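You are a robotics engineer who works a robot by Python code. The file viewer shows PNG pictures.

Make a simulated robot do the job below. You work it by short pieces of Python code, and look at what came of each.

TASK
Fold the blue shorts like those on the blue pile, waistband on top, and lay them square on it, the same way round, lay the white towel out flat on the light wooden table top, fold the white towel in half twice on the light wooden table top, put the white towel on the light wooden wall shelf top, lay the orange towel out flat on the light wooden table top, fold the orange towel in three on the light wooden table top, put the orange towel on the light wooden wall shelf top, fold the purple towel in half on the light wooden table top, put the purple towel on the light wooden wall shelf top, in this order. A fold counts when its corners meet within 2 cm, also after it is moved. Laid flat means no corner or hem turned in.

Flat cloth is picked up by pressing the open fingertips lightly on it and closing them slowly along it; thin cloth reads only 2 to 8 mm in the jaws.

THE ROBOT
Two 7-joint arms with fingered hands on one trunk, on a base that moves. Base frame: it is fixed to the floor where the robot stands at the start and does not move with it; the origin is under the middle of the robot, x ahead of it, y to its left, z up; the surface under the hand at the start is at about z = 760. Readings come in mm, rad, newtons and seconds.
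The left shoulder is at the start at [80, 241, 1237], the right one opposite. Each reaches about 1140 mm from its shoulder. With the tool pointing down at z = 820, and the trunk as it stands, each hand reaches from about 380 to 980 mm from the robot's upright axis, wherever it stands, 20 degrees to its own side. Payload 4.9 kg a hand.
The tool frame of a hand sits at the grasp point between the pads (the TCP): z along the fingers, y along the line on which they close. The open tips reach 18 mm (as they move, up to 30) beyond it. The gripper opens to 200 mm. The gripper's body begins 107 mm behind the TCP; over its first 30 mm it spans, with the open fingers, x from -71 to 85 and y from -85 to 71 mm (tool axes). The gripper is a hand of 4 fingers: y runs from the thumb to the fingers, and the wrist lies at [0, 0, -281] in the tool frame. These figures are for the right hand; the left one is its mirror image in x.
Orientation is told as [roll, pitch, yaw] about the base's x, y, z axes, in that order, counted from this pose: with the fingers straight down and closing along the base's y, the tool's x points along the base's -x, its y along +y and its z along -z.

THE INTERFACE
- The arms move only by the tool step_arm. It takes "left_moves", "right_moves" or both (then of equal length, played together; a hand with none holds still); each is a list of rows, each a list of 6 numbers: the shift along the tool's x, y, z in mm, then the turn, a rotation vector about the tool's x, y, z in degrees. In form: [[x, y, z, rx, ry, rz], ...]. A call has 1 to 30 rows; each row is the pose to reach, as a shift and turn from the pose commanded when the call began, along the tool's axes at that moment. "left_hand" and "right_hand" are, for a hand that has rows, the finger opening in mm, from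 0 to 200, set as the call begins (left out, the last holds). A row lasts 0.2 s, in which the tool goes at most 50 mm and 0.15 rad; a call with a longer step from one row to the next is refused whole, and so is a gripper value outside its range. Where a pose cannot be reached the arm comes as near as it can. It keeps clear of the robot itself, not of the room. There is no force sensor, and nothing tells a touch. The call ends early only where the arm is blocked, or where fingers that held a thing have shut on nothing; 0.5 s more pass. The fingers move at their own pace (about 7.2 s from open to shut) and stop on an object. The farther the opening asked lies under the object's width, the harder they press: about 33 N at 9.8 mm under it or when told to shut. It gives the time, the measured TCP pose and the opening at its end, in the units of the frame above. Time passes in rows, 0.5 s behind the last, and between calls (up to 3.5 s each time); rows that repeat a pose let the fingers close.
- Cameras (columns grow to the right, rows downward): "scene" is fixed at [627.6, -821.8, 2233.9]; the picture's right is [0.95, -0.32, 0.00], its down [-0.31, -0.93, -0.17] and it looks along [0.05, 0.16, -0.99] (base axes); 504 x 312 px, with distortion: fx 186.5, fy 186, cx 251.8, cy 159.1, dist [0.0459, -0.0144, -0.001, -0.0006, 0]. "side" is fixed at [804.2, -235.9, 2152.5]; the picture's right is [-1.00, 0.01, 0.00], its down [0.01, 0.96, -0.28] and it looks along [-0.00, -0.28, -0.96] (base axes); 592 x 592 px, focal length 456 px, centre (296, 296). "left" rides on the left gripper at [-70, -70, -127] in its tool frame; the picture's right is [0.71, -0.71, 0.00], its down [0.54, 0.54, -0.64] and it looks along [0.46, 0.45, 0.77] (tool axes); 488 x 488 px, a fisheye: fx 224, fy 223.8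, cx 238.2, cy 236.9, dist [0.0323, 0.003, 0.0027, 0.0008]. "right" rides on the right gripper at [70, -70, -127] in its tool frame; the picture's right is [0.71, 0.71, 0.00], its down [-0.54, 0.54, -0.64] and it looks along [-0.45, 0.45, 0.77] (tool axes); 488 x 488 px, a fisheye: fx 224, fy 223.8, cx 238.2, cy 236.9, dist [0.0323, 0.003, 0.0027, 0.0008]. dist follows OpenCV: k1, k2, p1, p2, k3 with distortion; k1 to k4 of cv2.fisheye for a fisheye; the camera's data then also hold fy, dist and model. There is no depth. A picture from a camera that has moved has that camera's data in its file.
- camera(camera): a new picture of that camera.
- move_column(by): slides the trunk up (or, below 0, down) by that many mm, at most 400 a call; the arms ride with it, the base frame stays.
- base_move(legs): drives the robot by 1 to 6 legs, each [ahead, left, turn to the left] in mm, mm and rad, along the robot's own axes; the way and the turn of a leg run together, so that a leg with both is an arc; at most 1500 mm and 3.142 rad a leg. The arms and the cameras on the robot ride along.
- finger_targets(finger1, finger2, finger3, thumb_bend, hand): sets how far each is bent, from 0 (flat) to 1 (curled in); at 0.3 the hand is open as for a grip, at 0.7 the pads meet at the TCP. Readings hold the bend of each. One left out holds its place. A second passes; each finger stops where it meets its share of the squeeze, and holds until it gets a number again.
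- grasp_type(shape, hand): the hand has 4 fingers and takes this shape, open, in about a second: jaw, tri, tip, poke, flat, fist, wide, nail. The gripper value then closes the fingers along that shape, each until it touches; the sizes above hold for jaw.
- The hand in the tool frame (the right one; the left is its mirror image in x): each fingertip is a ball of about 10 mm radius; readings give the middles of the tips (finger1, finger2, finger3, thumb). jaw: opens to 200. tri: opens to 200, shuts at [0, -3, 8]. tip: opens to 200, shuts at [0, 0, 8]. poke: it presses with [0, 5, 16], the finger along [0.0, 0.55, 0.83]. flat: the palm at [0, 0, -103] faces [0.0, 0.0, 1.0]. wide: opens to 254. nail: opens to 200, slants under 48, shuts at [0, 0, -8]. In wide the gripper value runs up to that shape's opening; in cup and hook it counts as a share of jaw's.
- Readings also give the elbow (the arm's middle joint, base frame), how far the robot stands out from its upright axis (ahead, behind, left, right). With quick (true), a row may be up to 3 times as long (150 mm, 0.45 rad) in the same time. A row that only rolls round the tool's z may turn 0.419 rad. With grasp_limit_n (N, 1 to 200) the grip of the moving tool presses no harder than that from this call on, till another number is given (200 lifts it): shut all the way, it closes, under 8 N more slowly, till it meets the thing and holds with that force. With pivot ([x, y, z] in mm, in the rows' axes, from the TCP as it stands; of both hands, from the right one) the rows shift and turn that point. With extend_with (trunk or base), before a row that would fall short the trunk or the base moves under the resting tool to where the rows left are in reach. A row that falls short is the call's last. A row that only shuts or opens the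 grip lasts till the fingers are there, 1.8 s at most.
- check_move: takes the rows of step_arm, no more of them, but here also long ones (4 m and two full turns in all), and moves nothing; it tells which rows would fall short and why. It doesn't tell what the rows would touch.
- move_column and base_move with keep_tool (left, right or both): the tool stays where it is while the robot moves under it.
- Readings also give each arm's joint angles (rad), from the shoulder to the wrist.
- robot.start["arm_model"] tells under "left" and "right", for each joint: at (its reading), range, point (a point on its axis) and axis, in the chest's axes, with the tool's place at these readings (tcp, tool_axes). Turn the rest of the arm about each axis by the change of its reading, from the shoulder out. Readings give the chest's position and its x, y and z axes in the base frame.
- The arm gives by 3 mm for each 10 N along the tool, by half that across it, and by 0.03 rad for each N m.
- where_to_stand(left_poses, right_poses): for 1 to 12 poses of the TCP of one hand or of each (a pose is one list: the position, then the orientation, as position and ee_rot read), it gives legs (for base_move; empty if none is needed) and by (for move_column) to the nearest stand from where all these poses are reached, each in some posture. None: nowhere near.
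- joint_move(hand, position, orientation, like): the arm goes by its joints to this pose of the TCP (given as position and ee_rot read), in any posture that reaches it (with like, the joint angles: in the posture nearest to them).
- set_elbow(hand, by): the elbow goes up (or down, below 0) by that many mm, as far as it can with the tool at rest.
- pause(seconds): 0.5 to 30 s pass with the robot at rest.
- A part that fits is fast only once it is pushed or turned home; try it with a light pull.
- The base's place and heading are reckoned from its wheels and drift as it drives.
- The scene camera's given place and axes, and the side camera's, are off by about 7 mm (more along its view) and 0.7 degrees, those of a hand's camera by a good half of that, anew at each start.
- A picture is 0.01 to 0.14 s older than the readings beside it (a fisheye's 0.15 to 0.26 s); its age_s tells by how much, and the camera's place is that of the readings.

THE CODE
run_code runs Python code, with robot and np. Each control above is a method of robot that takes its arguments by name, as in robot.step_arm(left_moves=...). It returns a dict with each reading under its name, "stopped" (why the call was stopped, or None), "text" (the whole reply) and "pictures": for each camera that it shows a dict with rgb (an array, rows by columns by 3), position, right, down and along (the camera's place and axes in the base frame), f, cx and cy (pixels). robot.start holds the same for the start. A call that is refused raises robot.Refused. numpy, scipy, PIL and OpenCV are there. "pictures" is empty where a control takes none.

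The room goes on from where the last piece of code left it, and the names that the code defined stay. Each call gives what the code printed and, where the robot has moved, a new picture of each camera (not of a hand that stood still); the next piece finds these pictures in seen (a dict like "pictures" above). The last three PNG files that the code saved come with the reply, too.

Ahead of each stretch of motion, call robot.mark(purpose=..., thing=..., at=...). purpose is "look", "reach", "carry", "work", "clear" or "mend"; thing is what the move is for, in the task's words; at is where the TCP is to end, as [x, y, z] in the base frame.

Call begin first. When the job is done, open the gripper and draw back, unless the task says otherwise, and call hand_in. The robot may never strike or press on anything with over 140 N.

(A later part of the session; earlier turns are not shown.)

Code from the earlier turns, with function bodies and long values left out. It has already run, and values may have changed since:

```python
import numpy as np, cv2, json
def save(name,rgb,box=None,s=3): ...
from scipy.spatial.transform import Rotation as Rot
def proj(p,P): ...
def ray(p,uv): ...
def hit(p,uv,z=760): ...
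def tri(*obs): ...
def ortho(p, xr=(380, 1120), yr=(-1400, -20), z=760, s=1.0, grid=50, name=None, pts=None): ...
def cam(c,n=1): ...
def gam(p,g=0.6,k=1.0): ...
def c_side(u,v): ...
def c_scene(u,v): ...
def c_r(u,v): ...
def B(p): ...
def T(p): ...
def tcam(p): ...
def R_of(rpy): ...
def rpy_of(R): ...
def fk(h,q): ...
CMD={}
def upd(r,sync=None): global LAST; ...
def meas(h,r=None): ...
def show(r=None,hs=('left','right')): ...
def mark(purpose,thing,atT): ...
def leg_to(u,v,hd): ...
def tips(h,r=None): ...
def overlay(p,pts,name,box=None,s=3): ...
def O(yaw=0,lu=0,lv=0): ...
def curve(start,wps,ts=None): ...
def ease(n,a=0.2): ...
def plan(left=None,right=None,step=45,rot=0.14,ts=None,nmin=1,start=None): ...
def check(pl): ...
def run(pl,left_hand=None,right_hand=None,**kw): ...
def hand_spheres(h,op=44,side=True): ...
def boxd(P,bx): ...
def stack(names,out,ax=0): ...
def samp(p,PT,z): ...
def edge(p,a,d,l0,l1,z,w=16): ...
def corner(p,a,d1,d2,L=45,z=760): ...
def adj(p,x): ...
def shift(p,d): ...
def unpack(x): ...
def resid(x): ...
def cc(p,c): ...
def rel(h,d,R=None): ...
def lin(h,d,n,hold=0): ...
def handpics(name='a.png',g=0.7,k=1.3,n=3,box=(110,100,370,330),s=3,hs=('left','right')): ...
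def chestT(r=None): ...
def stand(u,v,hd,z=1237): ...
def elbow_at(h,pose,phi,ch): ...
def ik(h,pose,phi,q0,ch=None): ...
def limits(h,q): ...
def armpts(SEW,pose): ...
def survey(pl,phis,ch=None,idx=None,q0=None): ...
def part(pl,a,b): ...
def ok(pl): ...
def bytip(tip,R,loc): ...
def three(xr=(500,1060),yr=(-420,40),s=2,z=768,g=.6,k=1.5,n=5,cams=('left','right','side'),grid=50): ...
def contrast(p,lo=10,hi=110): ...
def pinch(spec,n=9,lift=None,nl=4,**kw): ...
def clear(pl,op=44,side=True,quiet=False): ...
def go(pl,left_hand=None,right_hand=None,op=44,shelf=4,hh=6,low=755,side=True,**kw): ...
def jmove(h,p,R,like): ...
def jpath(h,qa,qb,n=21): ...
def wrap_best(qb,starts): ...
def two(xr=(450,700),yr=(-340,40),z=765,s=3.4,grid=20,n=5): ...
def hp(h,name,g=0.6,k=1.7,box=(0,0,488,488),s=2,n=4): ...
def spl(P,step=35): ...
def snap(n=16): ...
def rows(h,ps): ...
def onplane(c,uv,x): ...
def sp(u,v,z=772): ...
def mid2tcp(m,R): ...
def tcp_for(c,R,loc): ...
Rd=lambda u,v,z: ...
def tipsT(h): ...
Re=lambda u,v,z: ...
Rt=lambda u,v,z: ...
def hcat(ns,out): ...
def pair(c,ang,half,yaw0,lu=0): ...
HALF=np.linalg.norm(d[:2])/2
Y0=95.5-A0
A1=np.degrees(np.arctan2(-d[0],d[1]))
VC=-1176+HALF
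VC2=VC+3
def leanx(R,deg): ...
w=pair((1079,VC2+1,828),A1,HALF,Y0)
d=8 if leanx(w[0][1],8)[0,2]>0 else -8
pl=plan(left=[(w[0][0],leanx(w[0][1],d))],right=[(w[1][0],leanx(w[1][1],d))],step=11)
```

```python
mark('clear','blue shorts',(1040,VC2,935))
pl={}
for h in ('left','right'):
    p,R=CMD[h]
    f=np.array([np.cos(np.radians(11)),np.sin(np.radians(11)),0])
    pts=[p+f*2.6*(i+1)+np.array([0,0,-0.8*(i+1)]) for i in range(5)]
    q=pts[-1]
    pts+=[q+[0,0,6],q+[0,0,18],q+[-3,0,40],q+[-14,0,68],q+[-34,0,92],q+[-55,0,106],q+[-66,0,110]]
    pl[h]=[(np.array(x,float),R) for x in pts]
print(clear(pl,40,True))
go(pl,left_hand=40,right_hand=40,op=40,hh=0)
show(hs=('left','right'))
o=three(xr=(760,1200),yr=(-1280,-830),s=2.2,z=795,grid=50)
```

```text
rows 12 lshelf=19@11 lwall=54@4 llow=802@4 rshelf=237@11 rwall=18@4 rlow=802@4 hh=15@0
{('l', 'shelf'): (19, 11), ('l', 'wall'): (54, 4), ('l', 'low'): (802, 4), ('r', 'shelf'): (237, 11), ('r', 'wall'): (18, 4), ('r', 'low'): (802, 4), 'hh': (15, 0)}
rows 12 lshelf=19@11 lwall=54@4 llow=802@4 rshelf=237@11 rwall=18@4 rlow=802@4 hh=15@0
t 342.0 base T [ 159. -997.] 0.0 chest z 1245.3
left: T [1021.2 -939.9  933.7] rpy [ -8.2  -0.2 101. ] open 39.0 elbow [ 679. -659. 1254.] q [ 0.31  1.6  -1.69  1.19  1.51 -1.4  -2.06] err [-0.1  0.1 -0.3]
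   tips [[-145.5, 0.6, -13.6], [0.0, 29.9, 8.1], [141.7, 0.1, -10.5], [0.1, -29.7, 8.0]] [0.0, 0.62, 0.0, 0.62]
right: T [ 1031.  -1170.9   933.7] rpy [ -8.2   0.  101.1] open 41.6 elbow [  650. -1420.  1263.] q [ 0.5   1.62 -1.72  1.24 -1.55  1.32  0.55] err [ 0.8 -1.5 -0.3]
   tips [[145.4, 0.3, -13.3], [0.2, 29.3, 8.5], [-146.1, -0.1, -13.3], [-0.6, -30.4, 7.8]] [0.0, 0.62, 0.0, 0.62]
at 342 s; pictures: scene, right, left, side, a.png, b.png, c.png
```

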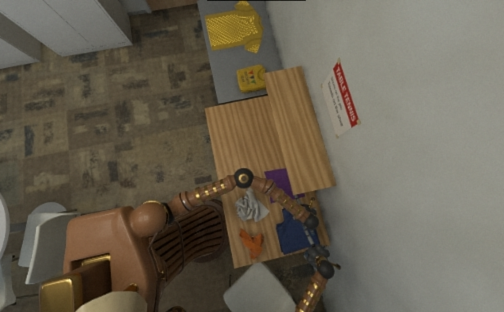

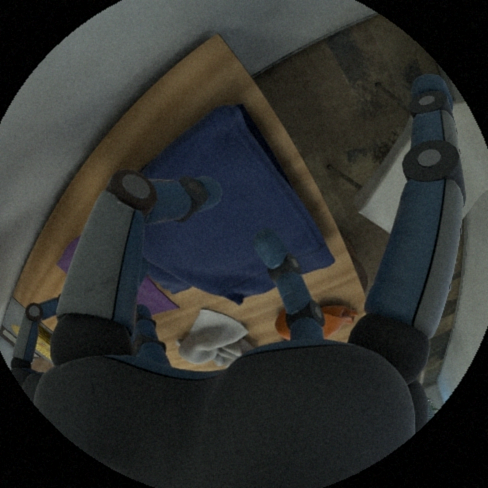

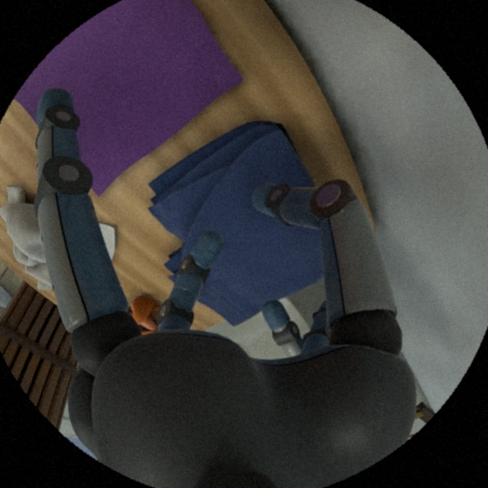

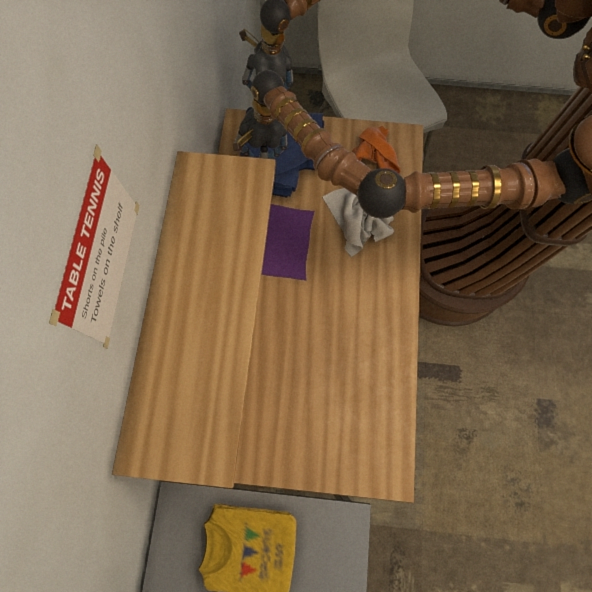

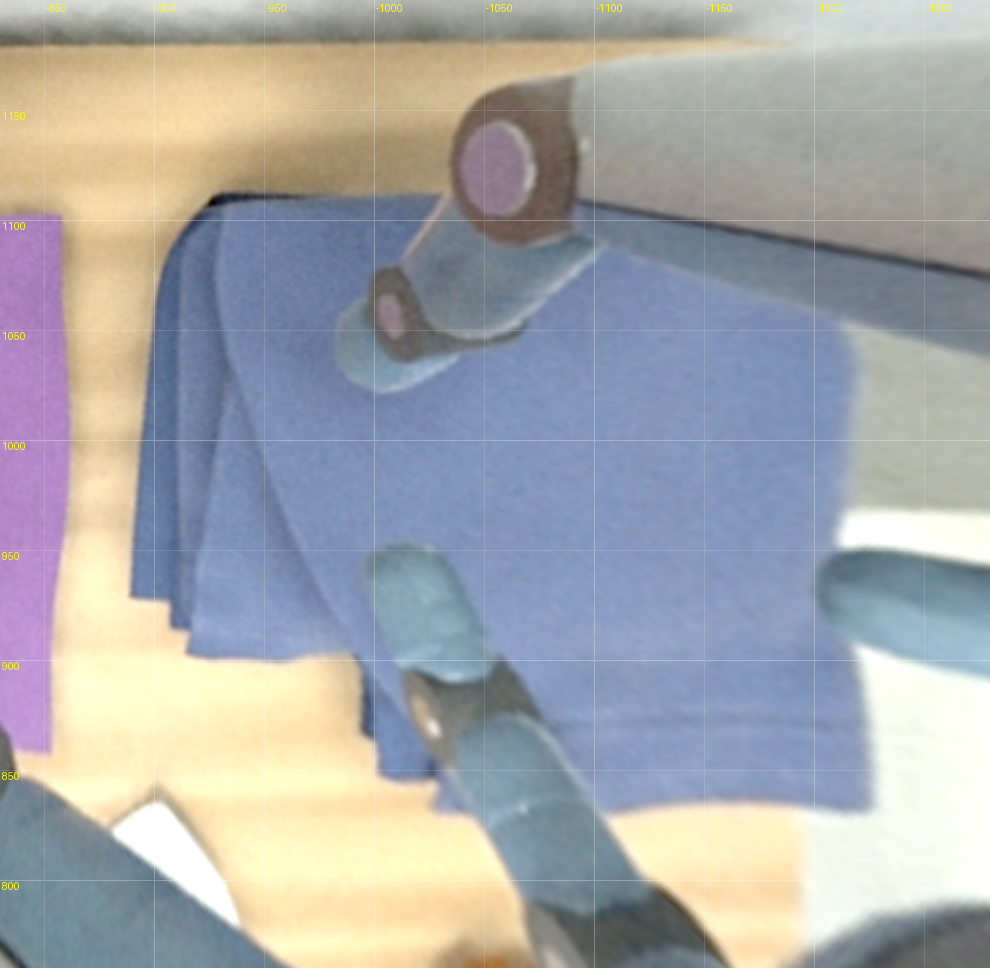

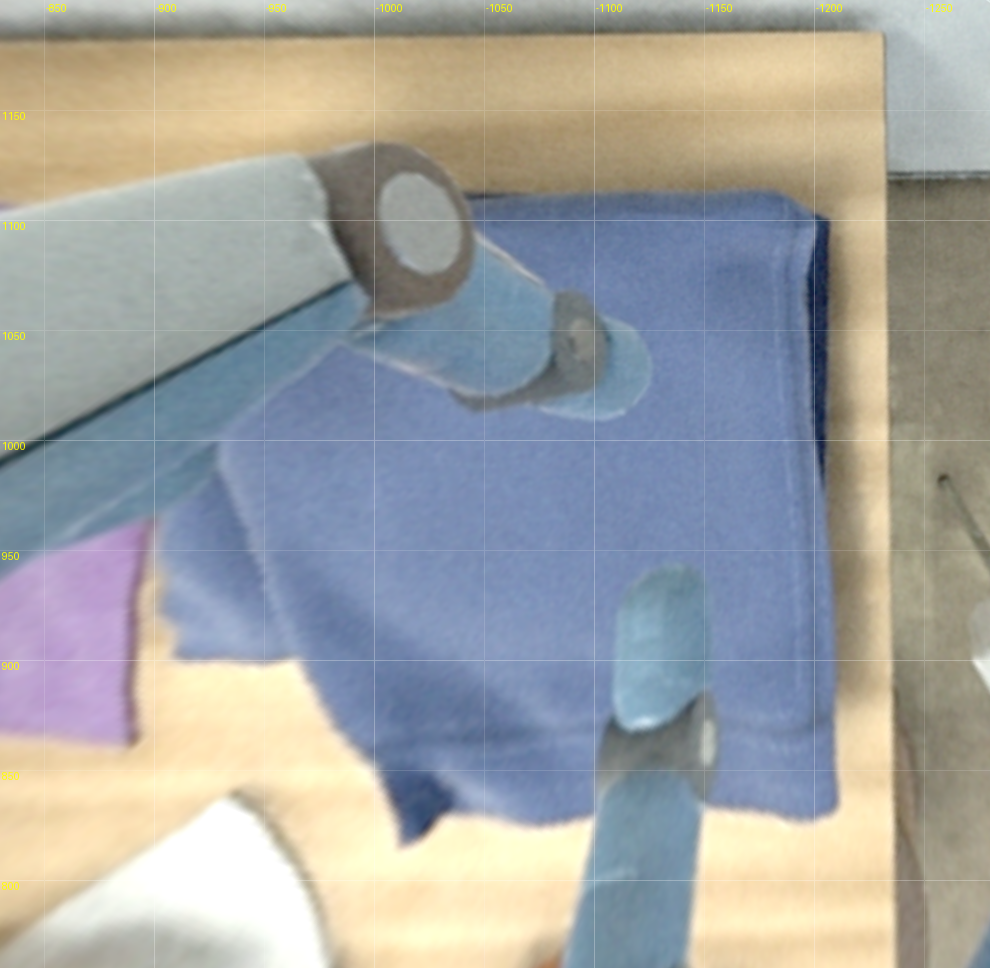

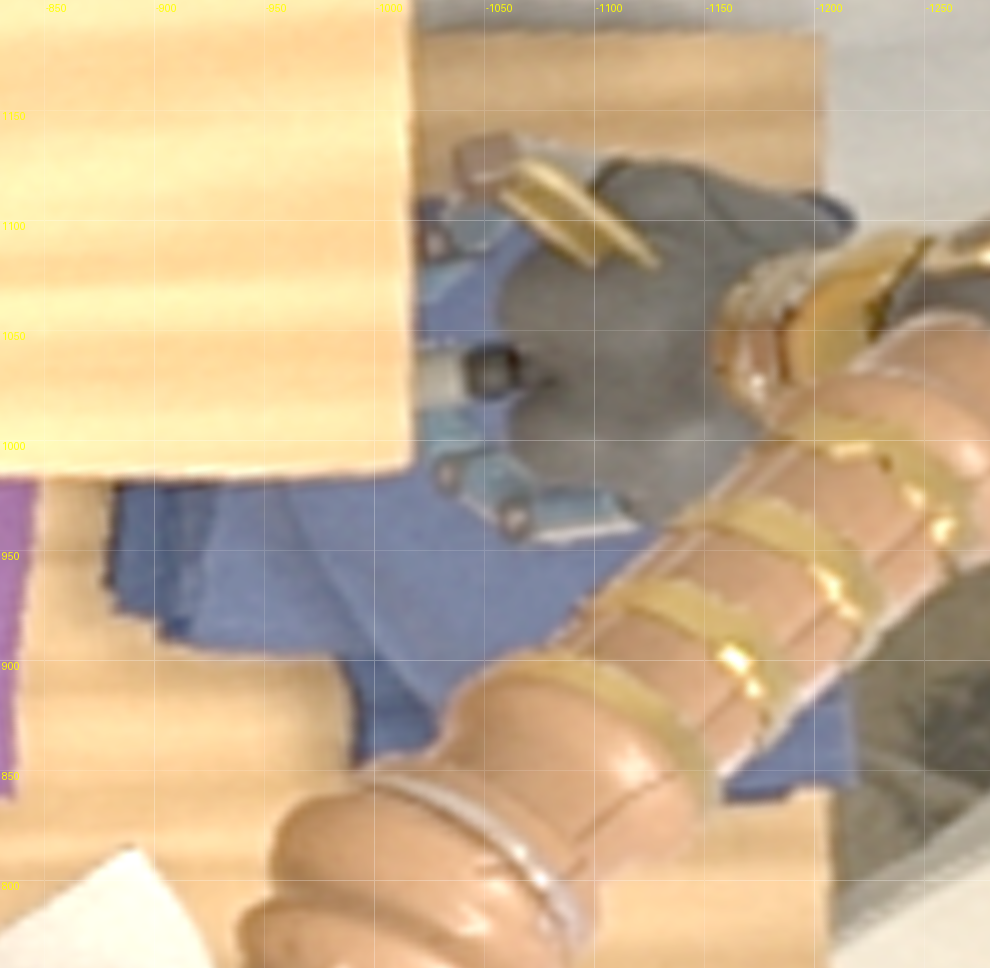

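```python
pL=hp('left','a.png',box=(130,150,270,330),s=6,n=16,g=0.55,k=1.9)
pR=hp('right','b.png',box=(150,220,350,330),s=5,n=16,g=0.55,k=1.9)
```

```text
at 342 s; pictures: a.png, b.png
```

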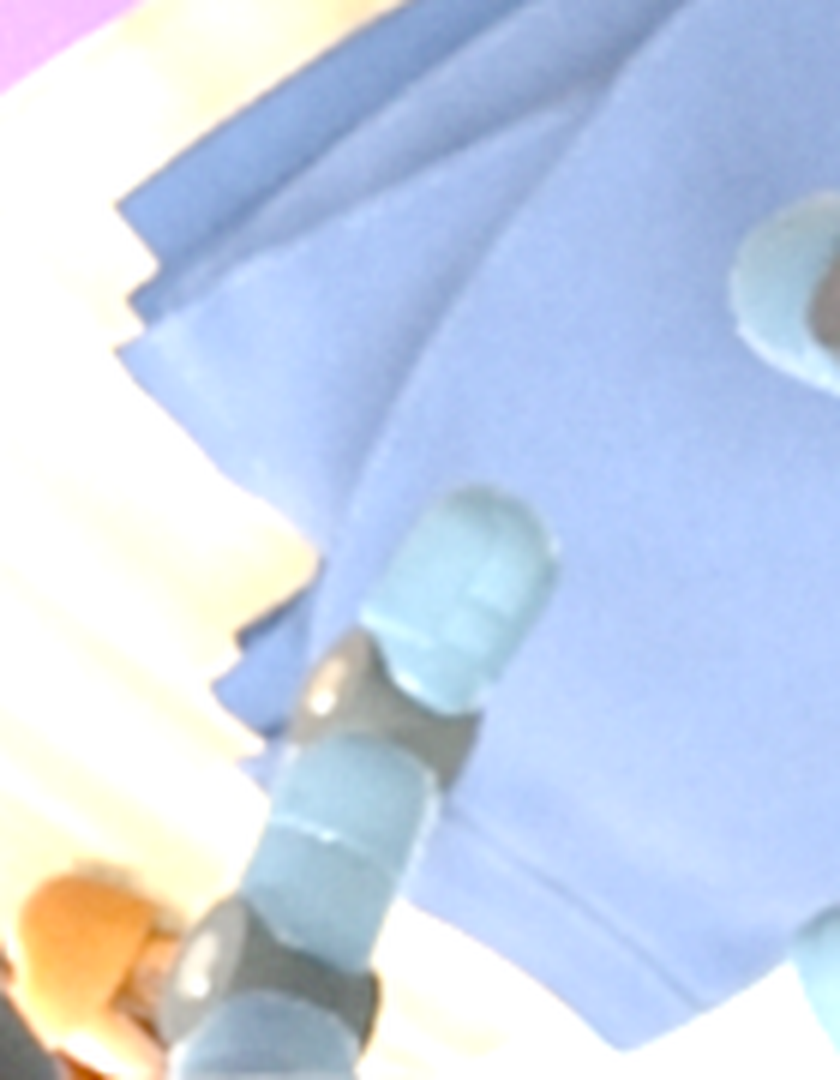

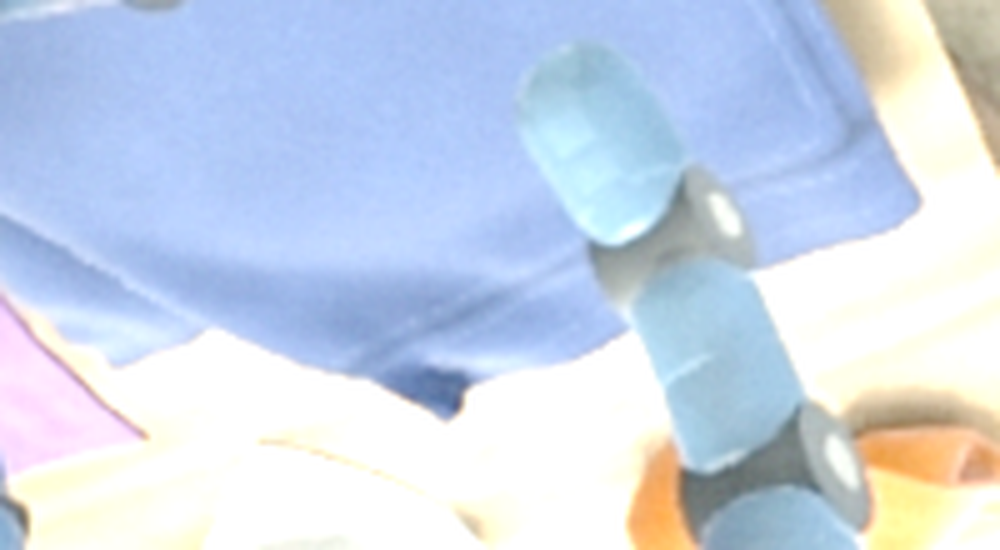

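```python
cL=cc(pL,'left'); cR=cc(pR,'right')
print(tri((cL,(130+243/6,150+762/6)),(cR,(150+452/5,220+418/5))))
print(tri((cL,(130+117/6,150+350/6)),(cR,(150+112/5,220+365/5))))
print(tri((cL,(130+622/6,150+1050/6)),(cR,(150+920/5,220+205/5))))
ps=robot.start['pictures']['side']
cs=cc(ps,'side')
ortho(cs,xr=(480,900),yr=(-1260,-620),z=770,s=2,grid=50,name='a.png')
```

```text
(array([  835.32687514, -1027.6418492 ,   805.21300143]), [5.898579601082493, 5.8985796010828455])
(array([ 905.4121835 , -916.10082811,  798.93378266]), [0.513397799098044, 0.5133977990981599])
(array([  841.75146663, -1210.27411406,   805.44353751]), [0.032908925702076985, 0.032908925701926925])
at 342 s; pictures: a.png
```

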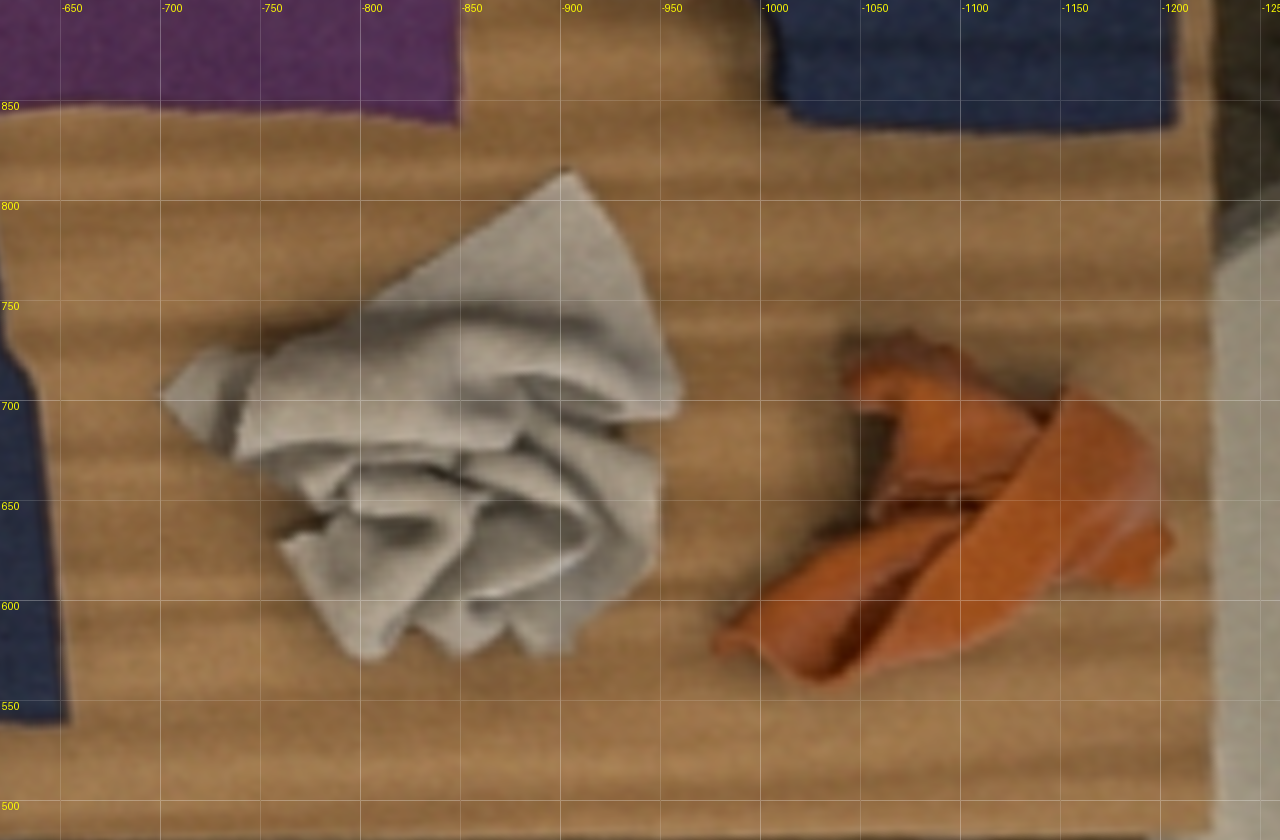

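```python
mark('reach','white towel',(850,-840,868))
pl=plan(left=[((920,-925,915),O(125,3)),((850,-840,868),O(165))],right=[((960,-1150,915),O(95,3)),((885,-1110,875),O(85))],step=40)
go(pl,left_hand=30,right_hand=30,op=40,hh=5)
show(hs=('left','right'))
o=three(xr=(760,1060),yr=(-1150,-850),s=3.3,z=798,grid=50,n=12)
```

```text
rows 10 lshelf=15@1 lwall=136@0 llow=850@9 rshelf=226@7 rwall=91@0 rlow=857@9 hh=7@2
t 345.2 base T [ 159. -997.] 0.0 chest z 1244.5
left: T [ 850.9 -840.4  867.8] rpy [  0.1   0.  165.1] open 29.8 elbow [ 611. -504. 1220.] q [ 0.69  1.53 -1.74  1.74  1.5  -1.41 -0.77] err [ 0.9 -0.4 -0.2]
   tips [[-145.5, 0.6, -13.6], [0.1, 23.9, 8.0], [145.2, -0.4, -11.9], [0.7, -24.8, 7.7]] [0.0, 0.64, 0.0, 0.64]
right: T [  885.4 -1110.4   875. ] rpy [ 0.   0.1 84.7] open 29.1 elbow [  642. -1439.  1249.] q [ 0.55  1.6  -1.79  1.6  -1.55  1.35  1.14] err [ 0.4 -0.4 -0. ]
   tips [[143.0, 0.0, -9.9], [0.0, 25.3, 8.4], [-146.1, -0.1, -13.3], [-0.1, -24.5, 8.6]] [0.0, 0.64, 0.0, 0.64]
at 345 s; pictures: scene, right, left, side, a.png, b.png, c.png
```

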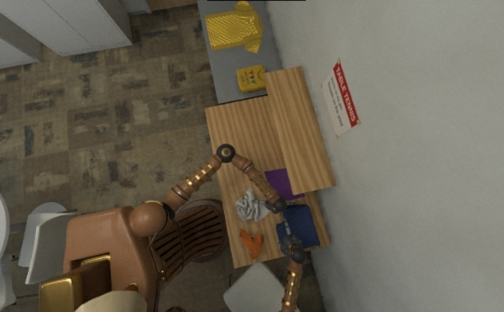

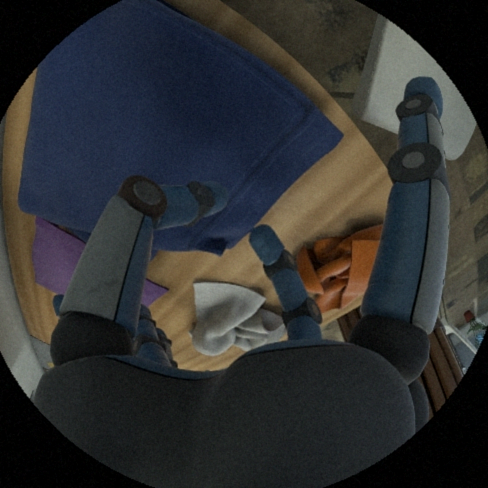

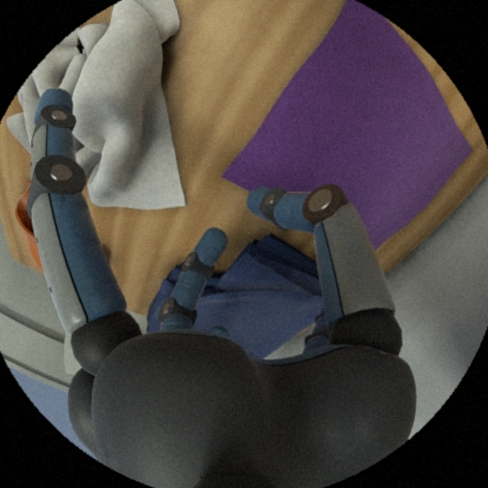

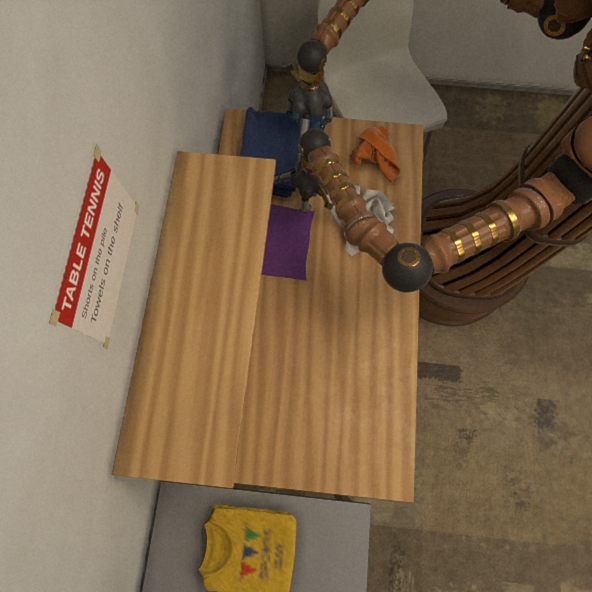

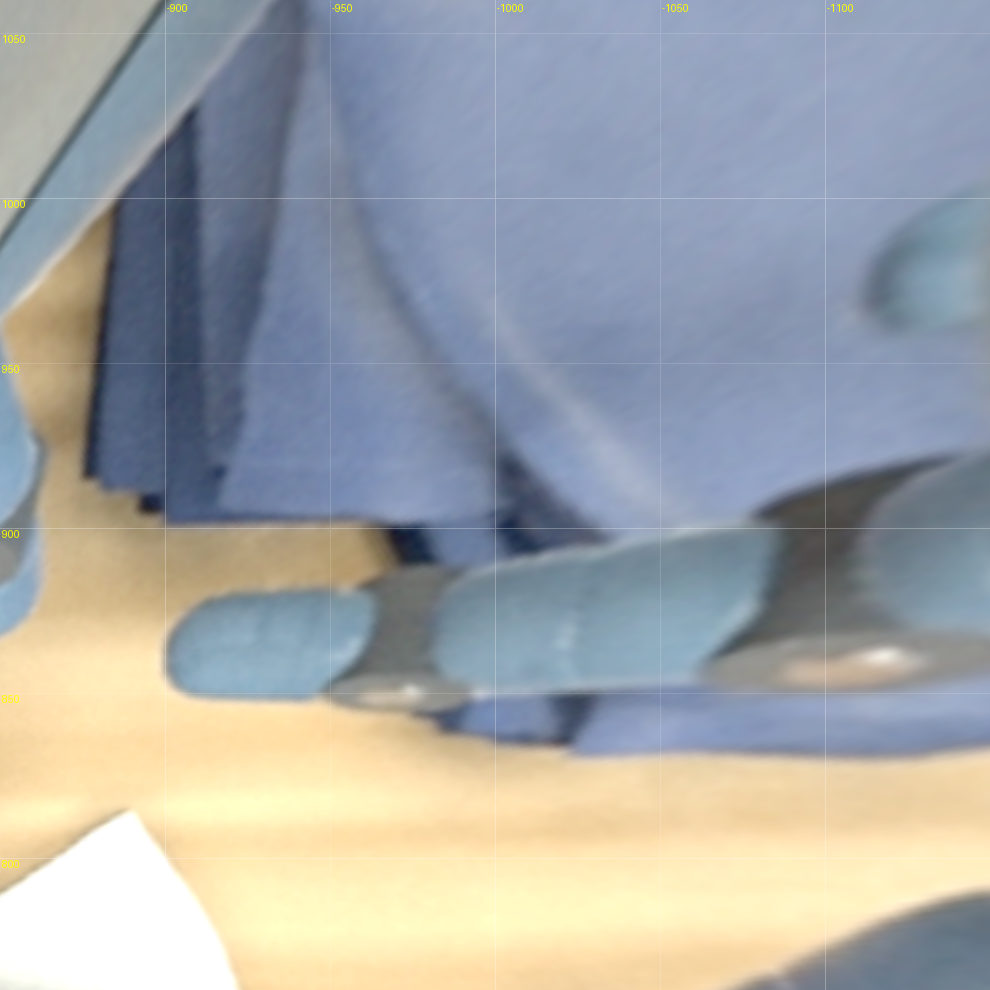

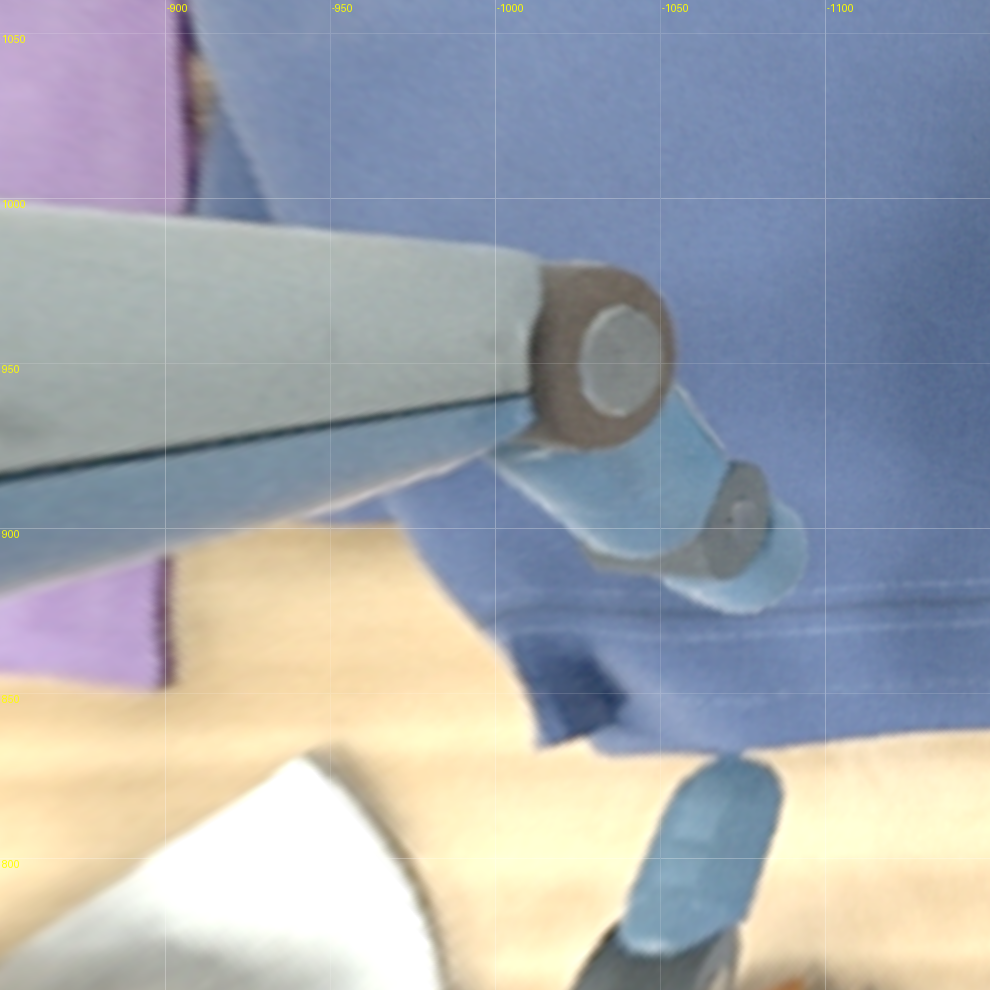

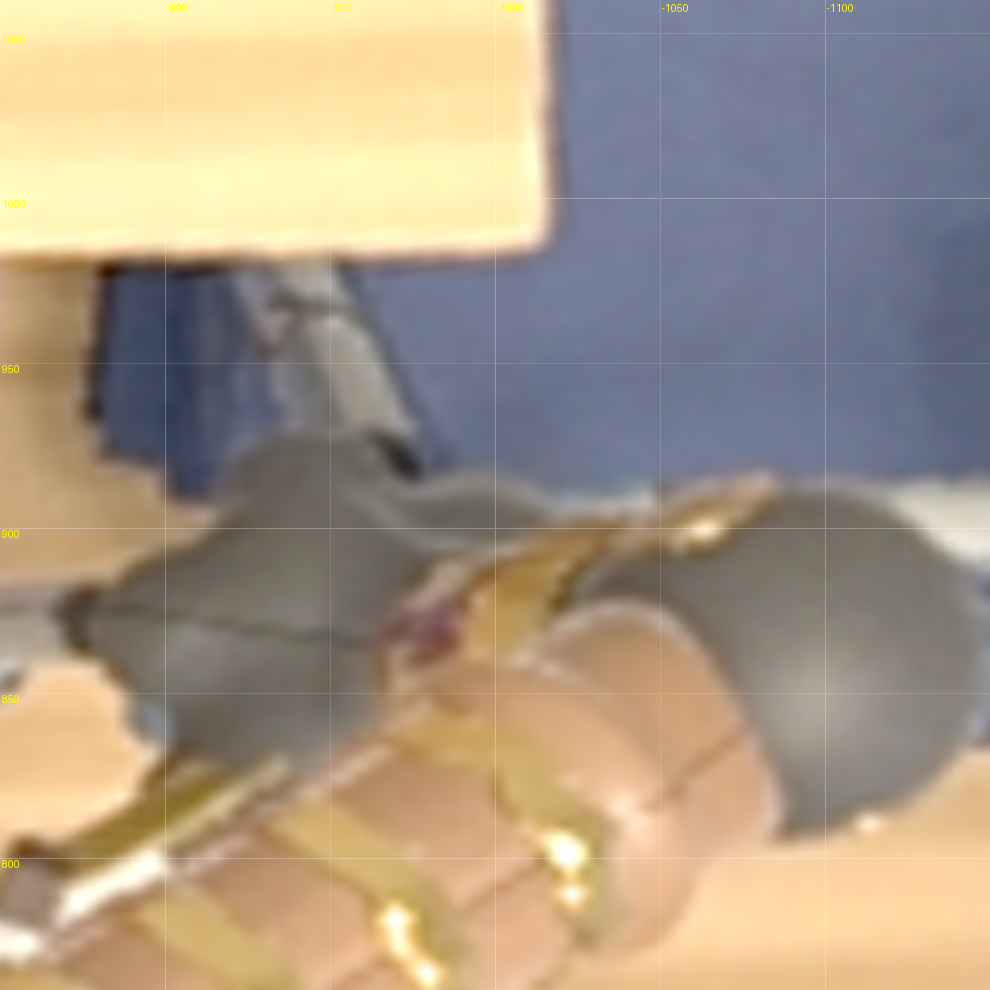

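```python
pR2=hp('right','b.png',box=(180,210,260,280),s=12,n=20,g=0.6,k=2.2)
pL2=hp('left','a.png',box=(135,240,225,345),s=9,n=20,g=0.6,k=2.0)
cR2=cc(pR2,'right'); cL2=cc(pL2,'left')
print(cR['position'],cR2['position'],cL2['position'])
```

```text
[ 1091.10236196 -1228.34746521  1066.77402267] [  945.41727147 -1183.85192022   999.81185079] [ 799.27037583 -752.03859433  999.37539623]
at 345 s; pictures: b.png, a.png
```

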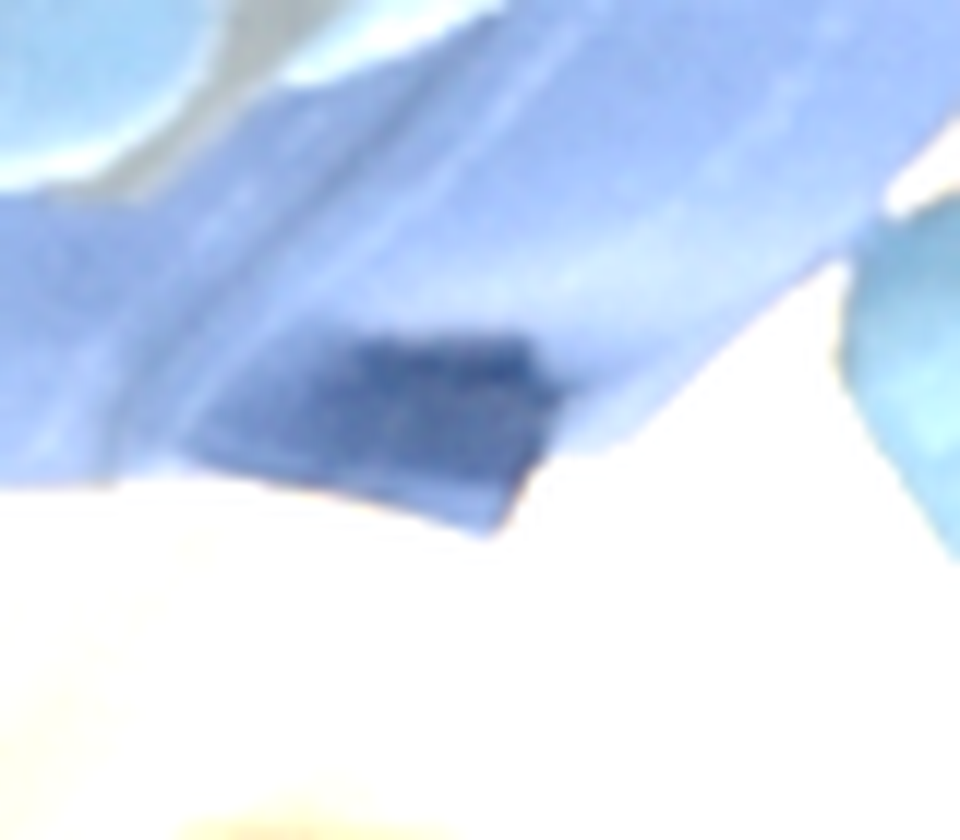

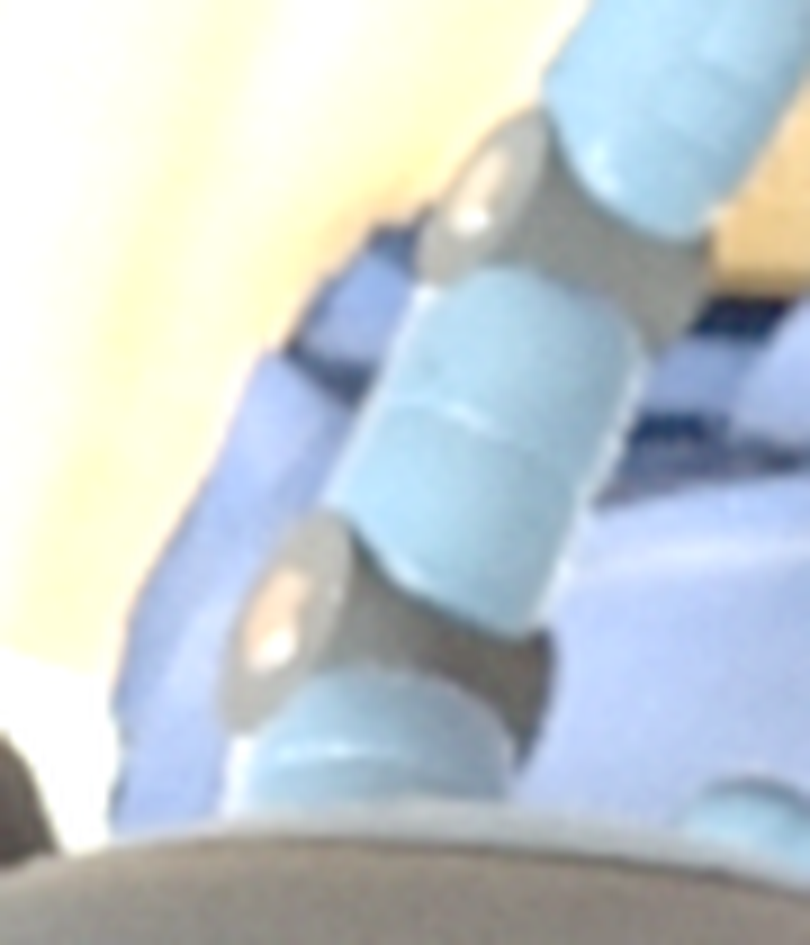

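```python
top=tri((cR,(150+452/5,220+418/5)),(cR2,(180+490/12,210+537/12))); print('top',top)
low=tri((cL,(130+243/6,150+762/6)),(cL2,(135+272/9,240+350/9))); print('low',low)
for z in (790,795,800,805): print(z,hit(cL2,(135+272/9,240+350/9),z),hit(cL,(130+243/6,150+762/6),z),hit(cR2,(180+620/12,210+452/12),z))
print('top in L2',(proj(cL2,top[0])-[135,240])*9,' in L',(proj(cL,top[0])-[130,150])*6)
print('low in R2',(proj(cR2,low[0])-[180,210])*12)
print(np.linalg.norm(top[0]-low[0]))
```

```text
top (array([  852.5902862, -1044.3069579,   831.2653892]), [0.9427589820993054, 0.9427589820995759])
low (array([  833.97845792, -1031.16941555,   793.16314673]), [0.8153359521641901, 0.8153359521641574])
790 [  834.77078713 -1034.19978863   790.        ] [  830.63486487 -1033.92531404   790.        ] [  826.23049667 -1027.79923645   790.        ]
795 [  833.92301772 -1027.46162361   795.        ] [  834.64269843 -1030.85741304   795.        ] [  829.07082181 -1031.51810846   795.        ]
800 [  833.07524831 -1020.72345859   800.        ] [  838.650532   -1027.78951204   800.        ] [  831.91114695 -1035.23698047   800.        ]
805 [  832.2274789  -1013.98529357   805.        ] [  842.65836557 -1024.72161104   805.        ] [  834.75147209 -1038.95585248   805.        ]
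top in L2 [306.26587559 613.76597863]  in L [308.75896315 854.9342834 ]
low in R2 [581.32387204 420.01628294]
44.39342352433056
at 345 s; pictures: none, as the robot has not moved
```

```python
print('W',tri((cR,(150+470/5,220+380/5)),(cR2,(180+565/12,210+395/12))))
print('S',tri((cR,(150+375/5,220+380/5)),(cR2,(180+190/12,210+450/12))))
tgt=np.array([848,-1040,815.])
def campose(h,p,R,ref):
    # camera ref (taken at CMD[h]) moved rigidly to the pose p,R
    p0,R0_=meas(h); M=R@R0_.T; q=dict(ref)
    q['position']=np.array(p,float)+M@(ref['position']-p0)
    for k in('right','down','along'): q[k]=M@ref[k]
    return q
for p,y in (((830,-830,866),135),((815,-850,862),140),((800,-860,860),145)):
    q=campose('left',p,O(y),cL2); print(p,y,proj(q,tgt),np.linalg.norm(q['position']-tgt))
```

```text
W (array([  846.19719216, -1045.54251457,   809.53511622]), [0.5803405222920403, 0.5803405222917262])
S (array([  876.01896359, -1029.02487991,   825.03153208]), [0.27508452618123647, 0.27508452618102974])
(830, -830, 866) 135 [249.05366574 312.93603236] 362.16493660524407
(815, -850, 862) 140 [248.49136877 309.29044861] 344.7244282932389
(800, -860, 860) 145 [248.4972867  308.15864136] 338.0830173661607
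at 345 s; pictures: none, as the robot has not moved
```

```python
mark('reach','blue shorts',(885,-1085,872))
pl=plan(left=[((805,-845,860),O(143))],right=[((885,-1085,872),O(45))],step=30)
go(pl,op=30,hh=4)
show(hs=('left','right'))
pL3=hp('left','a.png',box=(190,240,320,360),s=8,n=20,g=0.6,k=2.0)
pR3=hp('right','b.png',box=(130,170,330,340),s=5,n=20,g=0.6,k=2.0)
cR3=cc(pR3,'right'); cL3=cc(pL3,'left')
```

```text
rows 6 lshelf=63@0 lwall=205@0 llow=842@5 rshelf=212@5 rwall=202@5 rlow=854@4 hh=37@3
t 346.8 base T [ 159. -997.] 0.0 chest z 1245.7
left: T [ 805.6 -845.3  859.4] rpy [  0.1   0.1 142.8] open 29.8 elbow [ 600. -489. 1221.] q [ 0.73  1.53 -1.77  1.88  1.47 -1.39 -1.06] err [ 0.6 -0.3 -0.6]
   tips [[-145.5, 0.6, -13.6], [0.1, 23.9, 8.0], [145.2, -0.4, -11.9], [0.7, -24.8, 7.7]] [0.0, 0.64, 0.0, 0.64]
right: T [  885.9 -1085.5   872.2] rpy [ 0.   0.  44.9] open 29.1 elbow [  650. -1421.  1243.] q [ 0.5   1.58 -1.78  1.58 -1.56  1.35  1.86] err [ 0.9 -0.5  0.2]
   tips [[143.0, 0.0, -9.9], [0.0, 25.3, 8.4], [-146.1, -0.1, -13.3], [-0.1, -24.5, 8.6]] [0.0, 0.64, 0.0, 0.64]
at 347 s; pictures: scene, right, left, side, a.png, b.png
```

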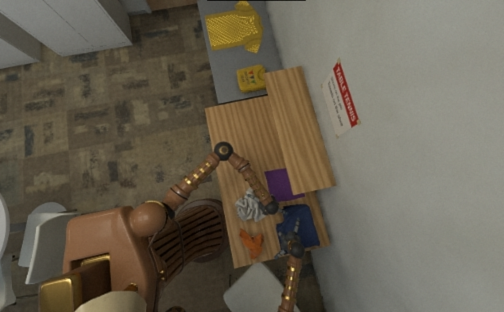

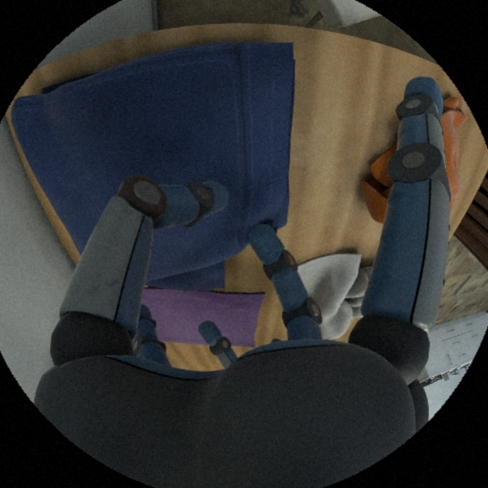

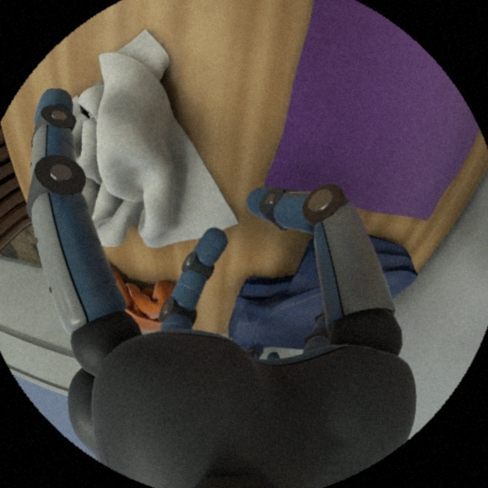

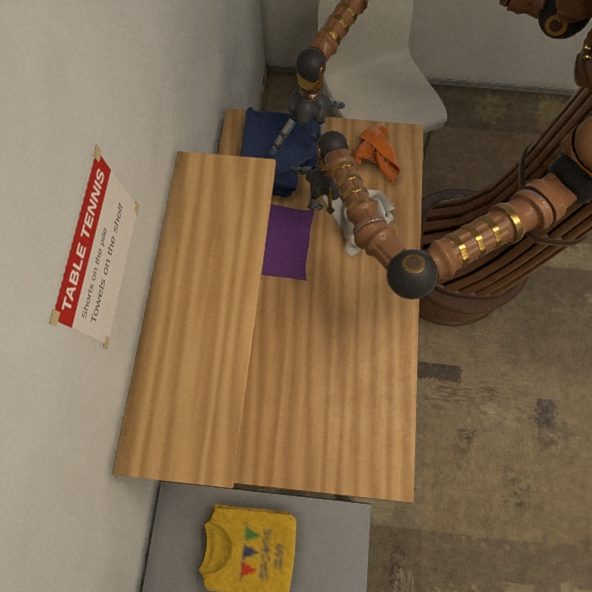

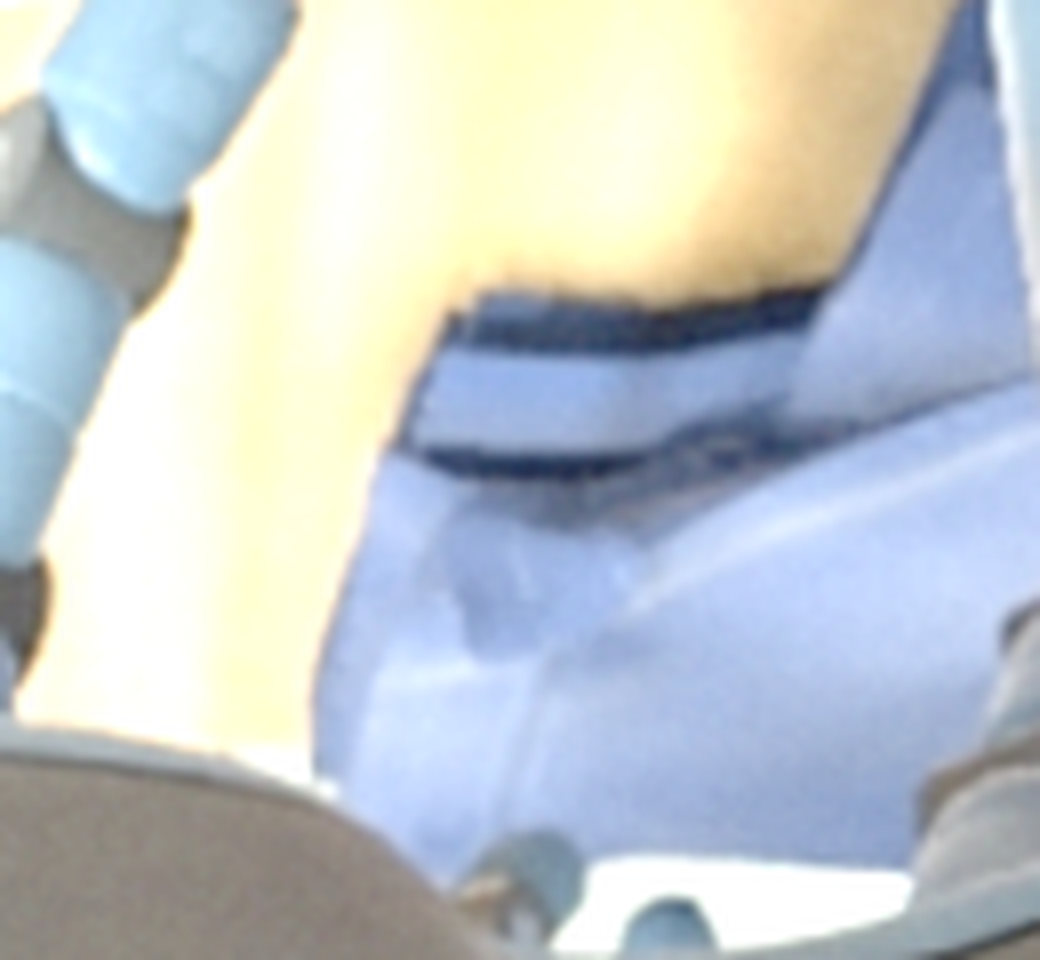

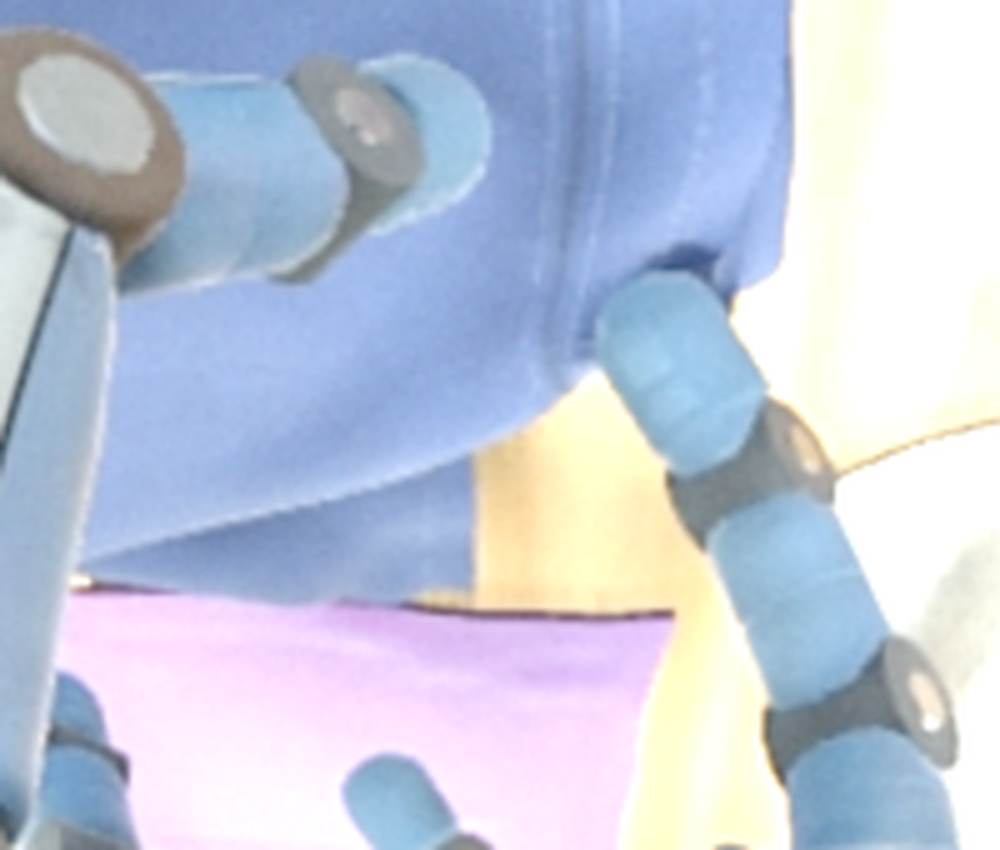

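```python
Rp=leanx(O(38),-12)
f2=np.array([0,25.3,8.4]); th=np.array([0,-24.5,8.6])
if (Rp@f2)[2]>(Rp@th)[2]: Rp=leanx(O(38),12)
print(Rp@f2,Rp@th)
def bt(t,R,loc): return (np.array(t,float)-R@loc,R)
mark('mend','blue shorts',bt((845,-1028,800),Rp,f2)[0])
pl=plan(right=[bt((868,-1068,842),Rp,f2),bt((864,-1064,826),Rp,f2)],step=14)
pl['right']+=[bt(t,Rp,f2) for t in [(859,-1055,825),(854,-1046,822),(849,-1037,816),(846,-1031,809),(845,-1029,803),(845,-1029,799.5),(845,-1029,799),(845,-1029,798.8)]]
go(pl,op=30,hh=4)
show(hs=('right',))
pL4=hp('left','a.png',box=(190,240,320,360),s=8,n=12,g=0.6,k=2.0)
pR4=hp('right','b.png',box=(130,130,330,300),s=5,n=12,g=0.6,k=2.0)
```

```text
[-14.16063018  18.1247801  -13.47660562] [ 15.85491865 -20.29337046  -3.31823294]
rows 14 rshelf=171@10 rwall=194@3 rlow=789@13 hh=20@10
t 350.1 base T [ 159. -997.] 0.0 chest z 1245.8
right: T [  859.2 -1046.    816.4] rpy [-11.9   0.   38. ] open 29.1 elbow [  671. -1364.  1233.] q [ 0.36  1.57 -1.91  1.65 -1.78  1.36  2.25] err [0.  1.2 4.1]
   tips [[143.0, 0.0, -9.9], [1.3, 20.3, 6.4], [-146.1, -0.1, -13.3], [-0.1, -24.9, 8.7]] [0.0, 0.67, 0.0, 0.64]
at 350 s; pictures: scene, right, side, a.png, b.png
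```

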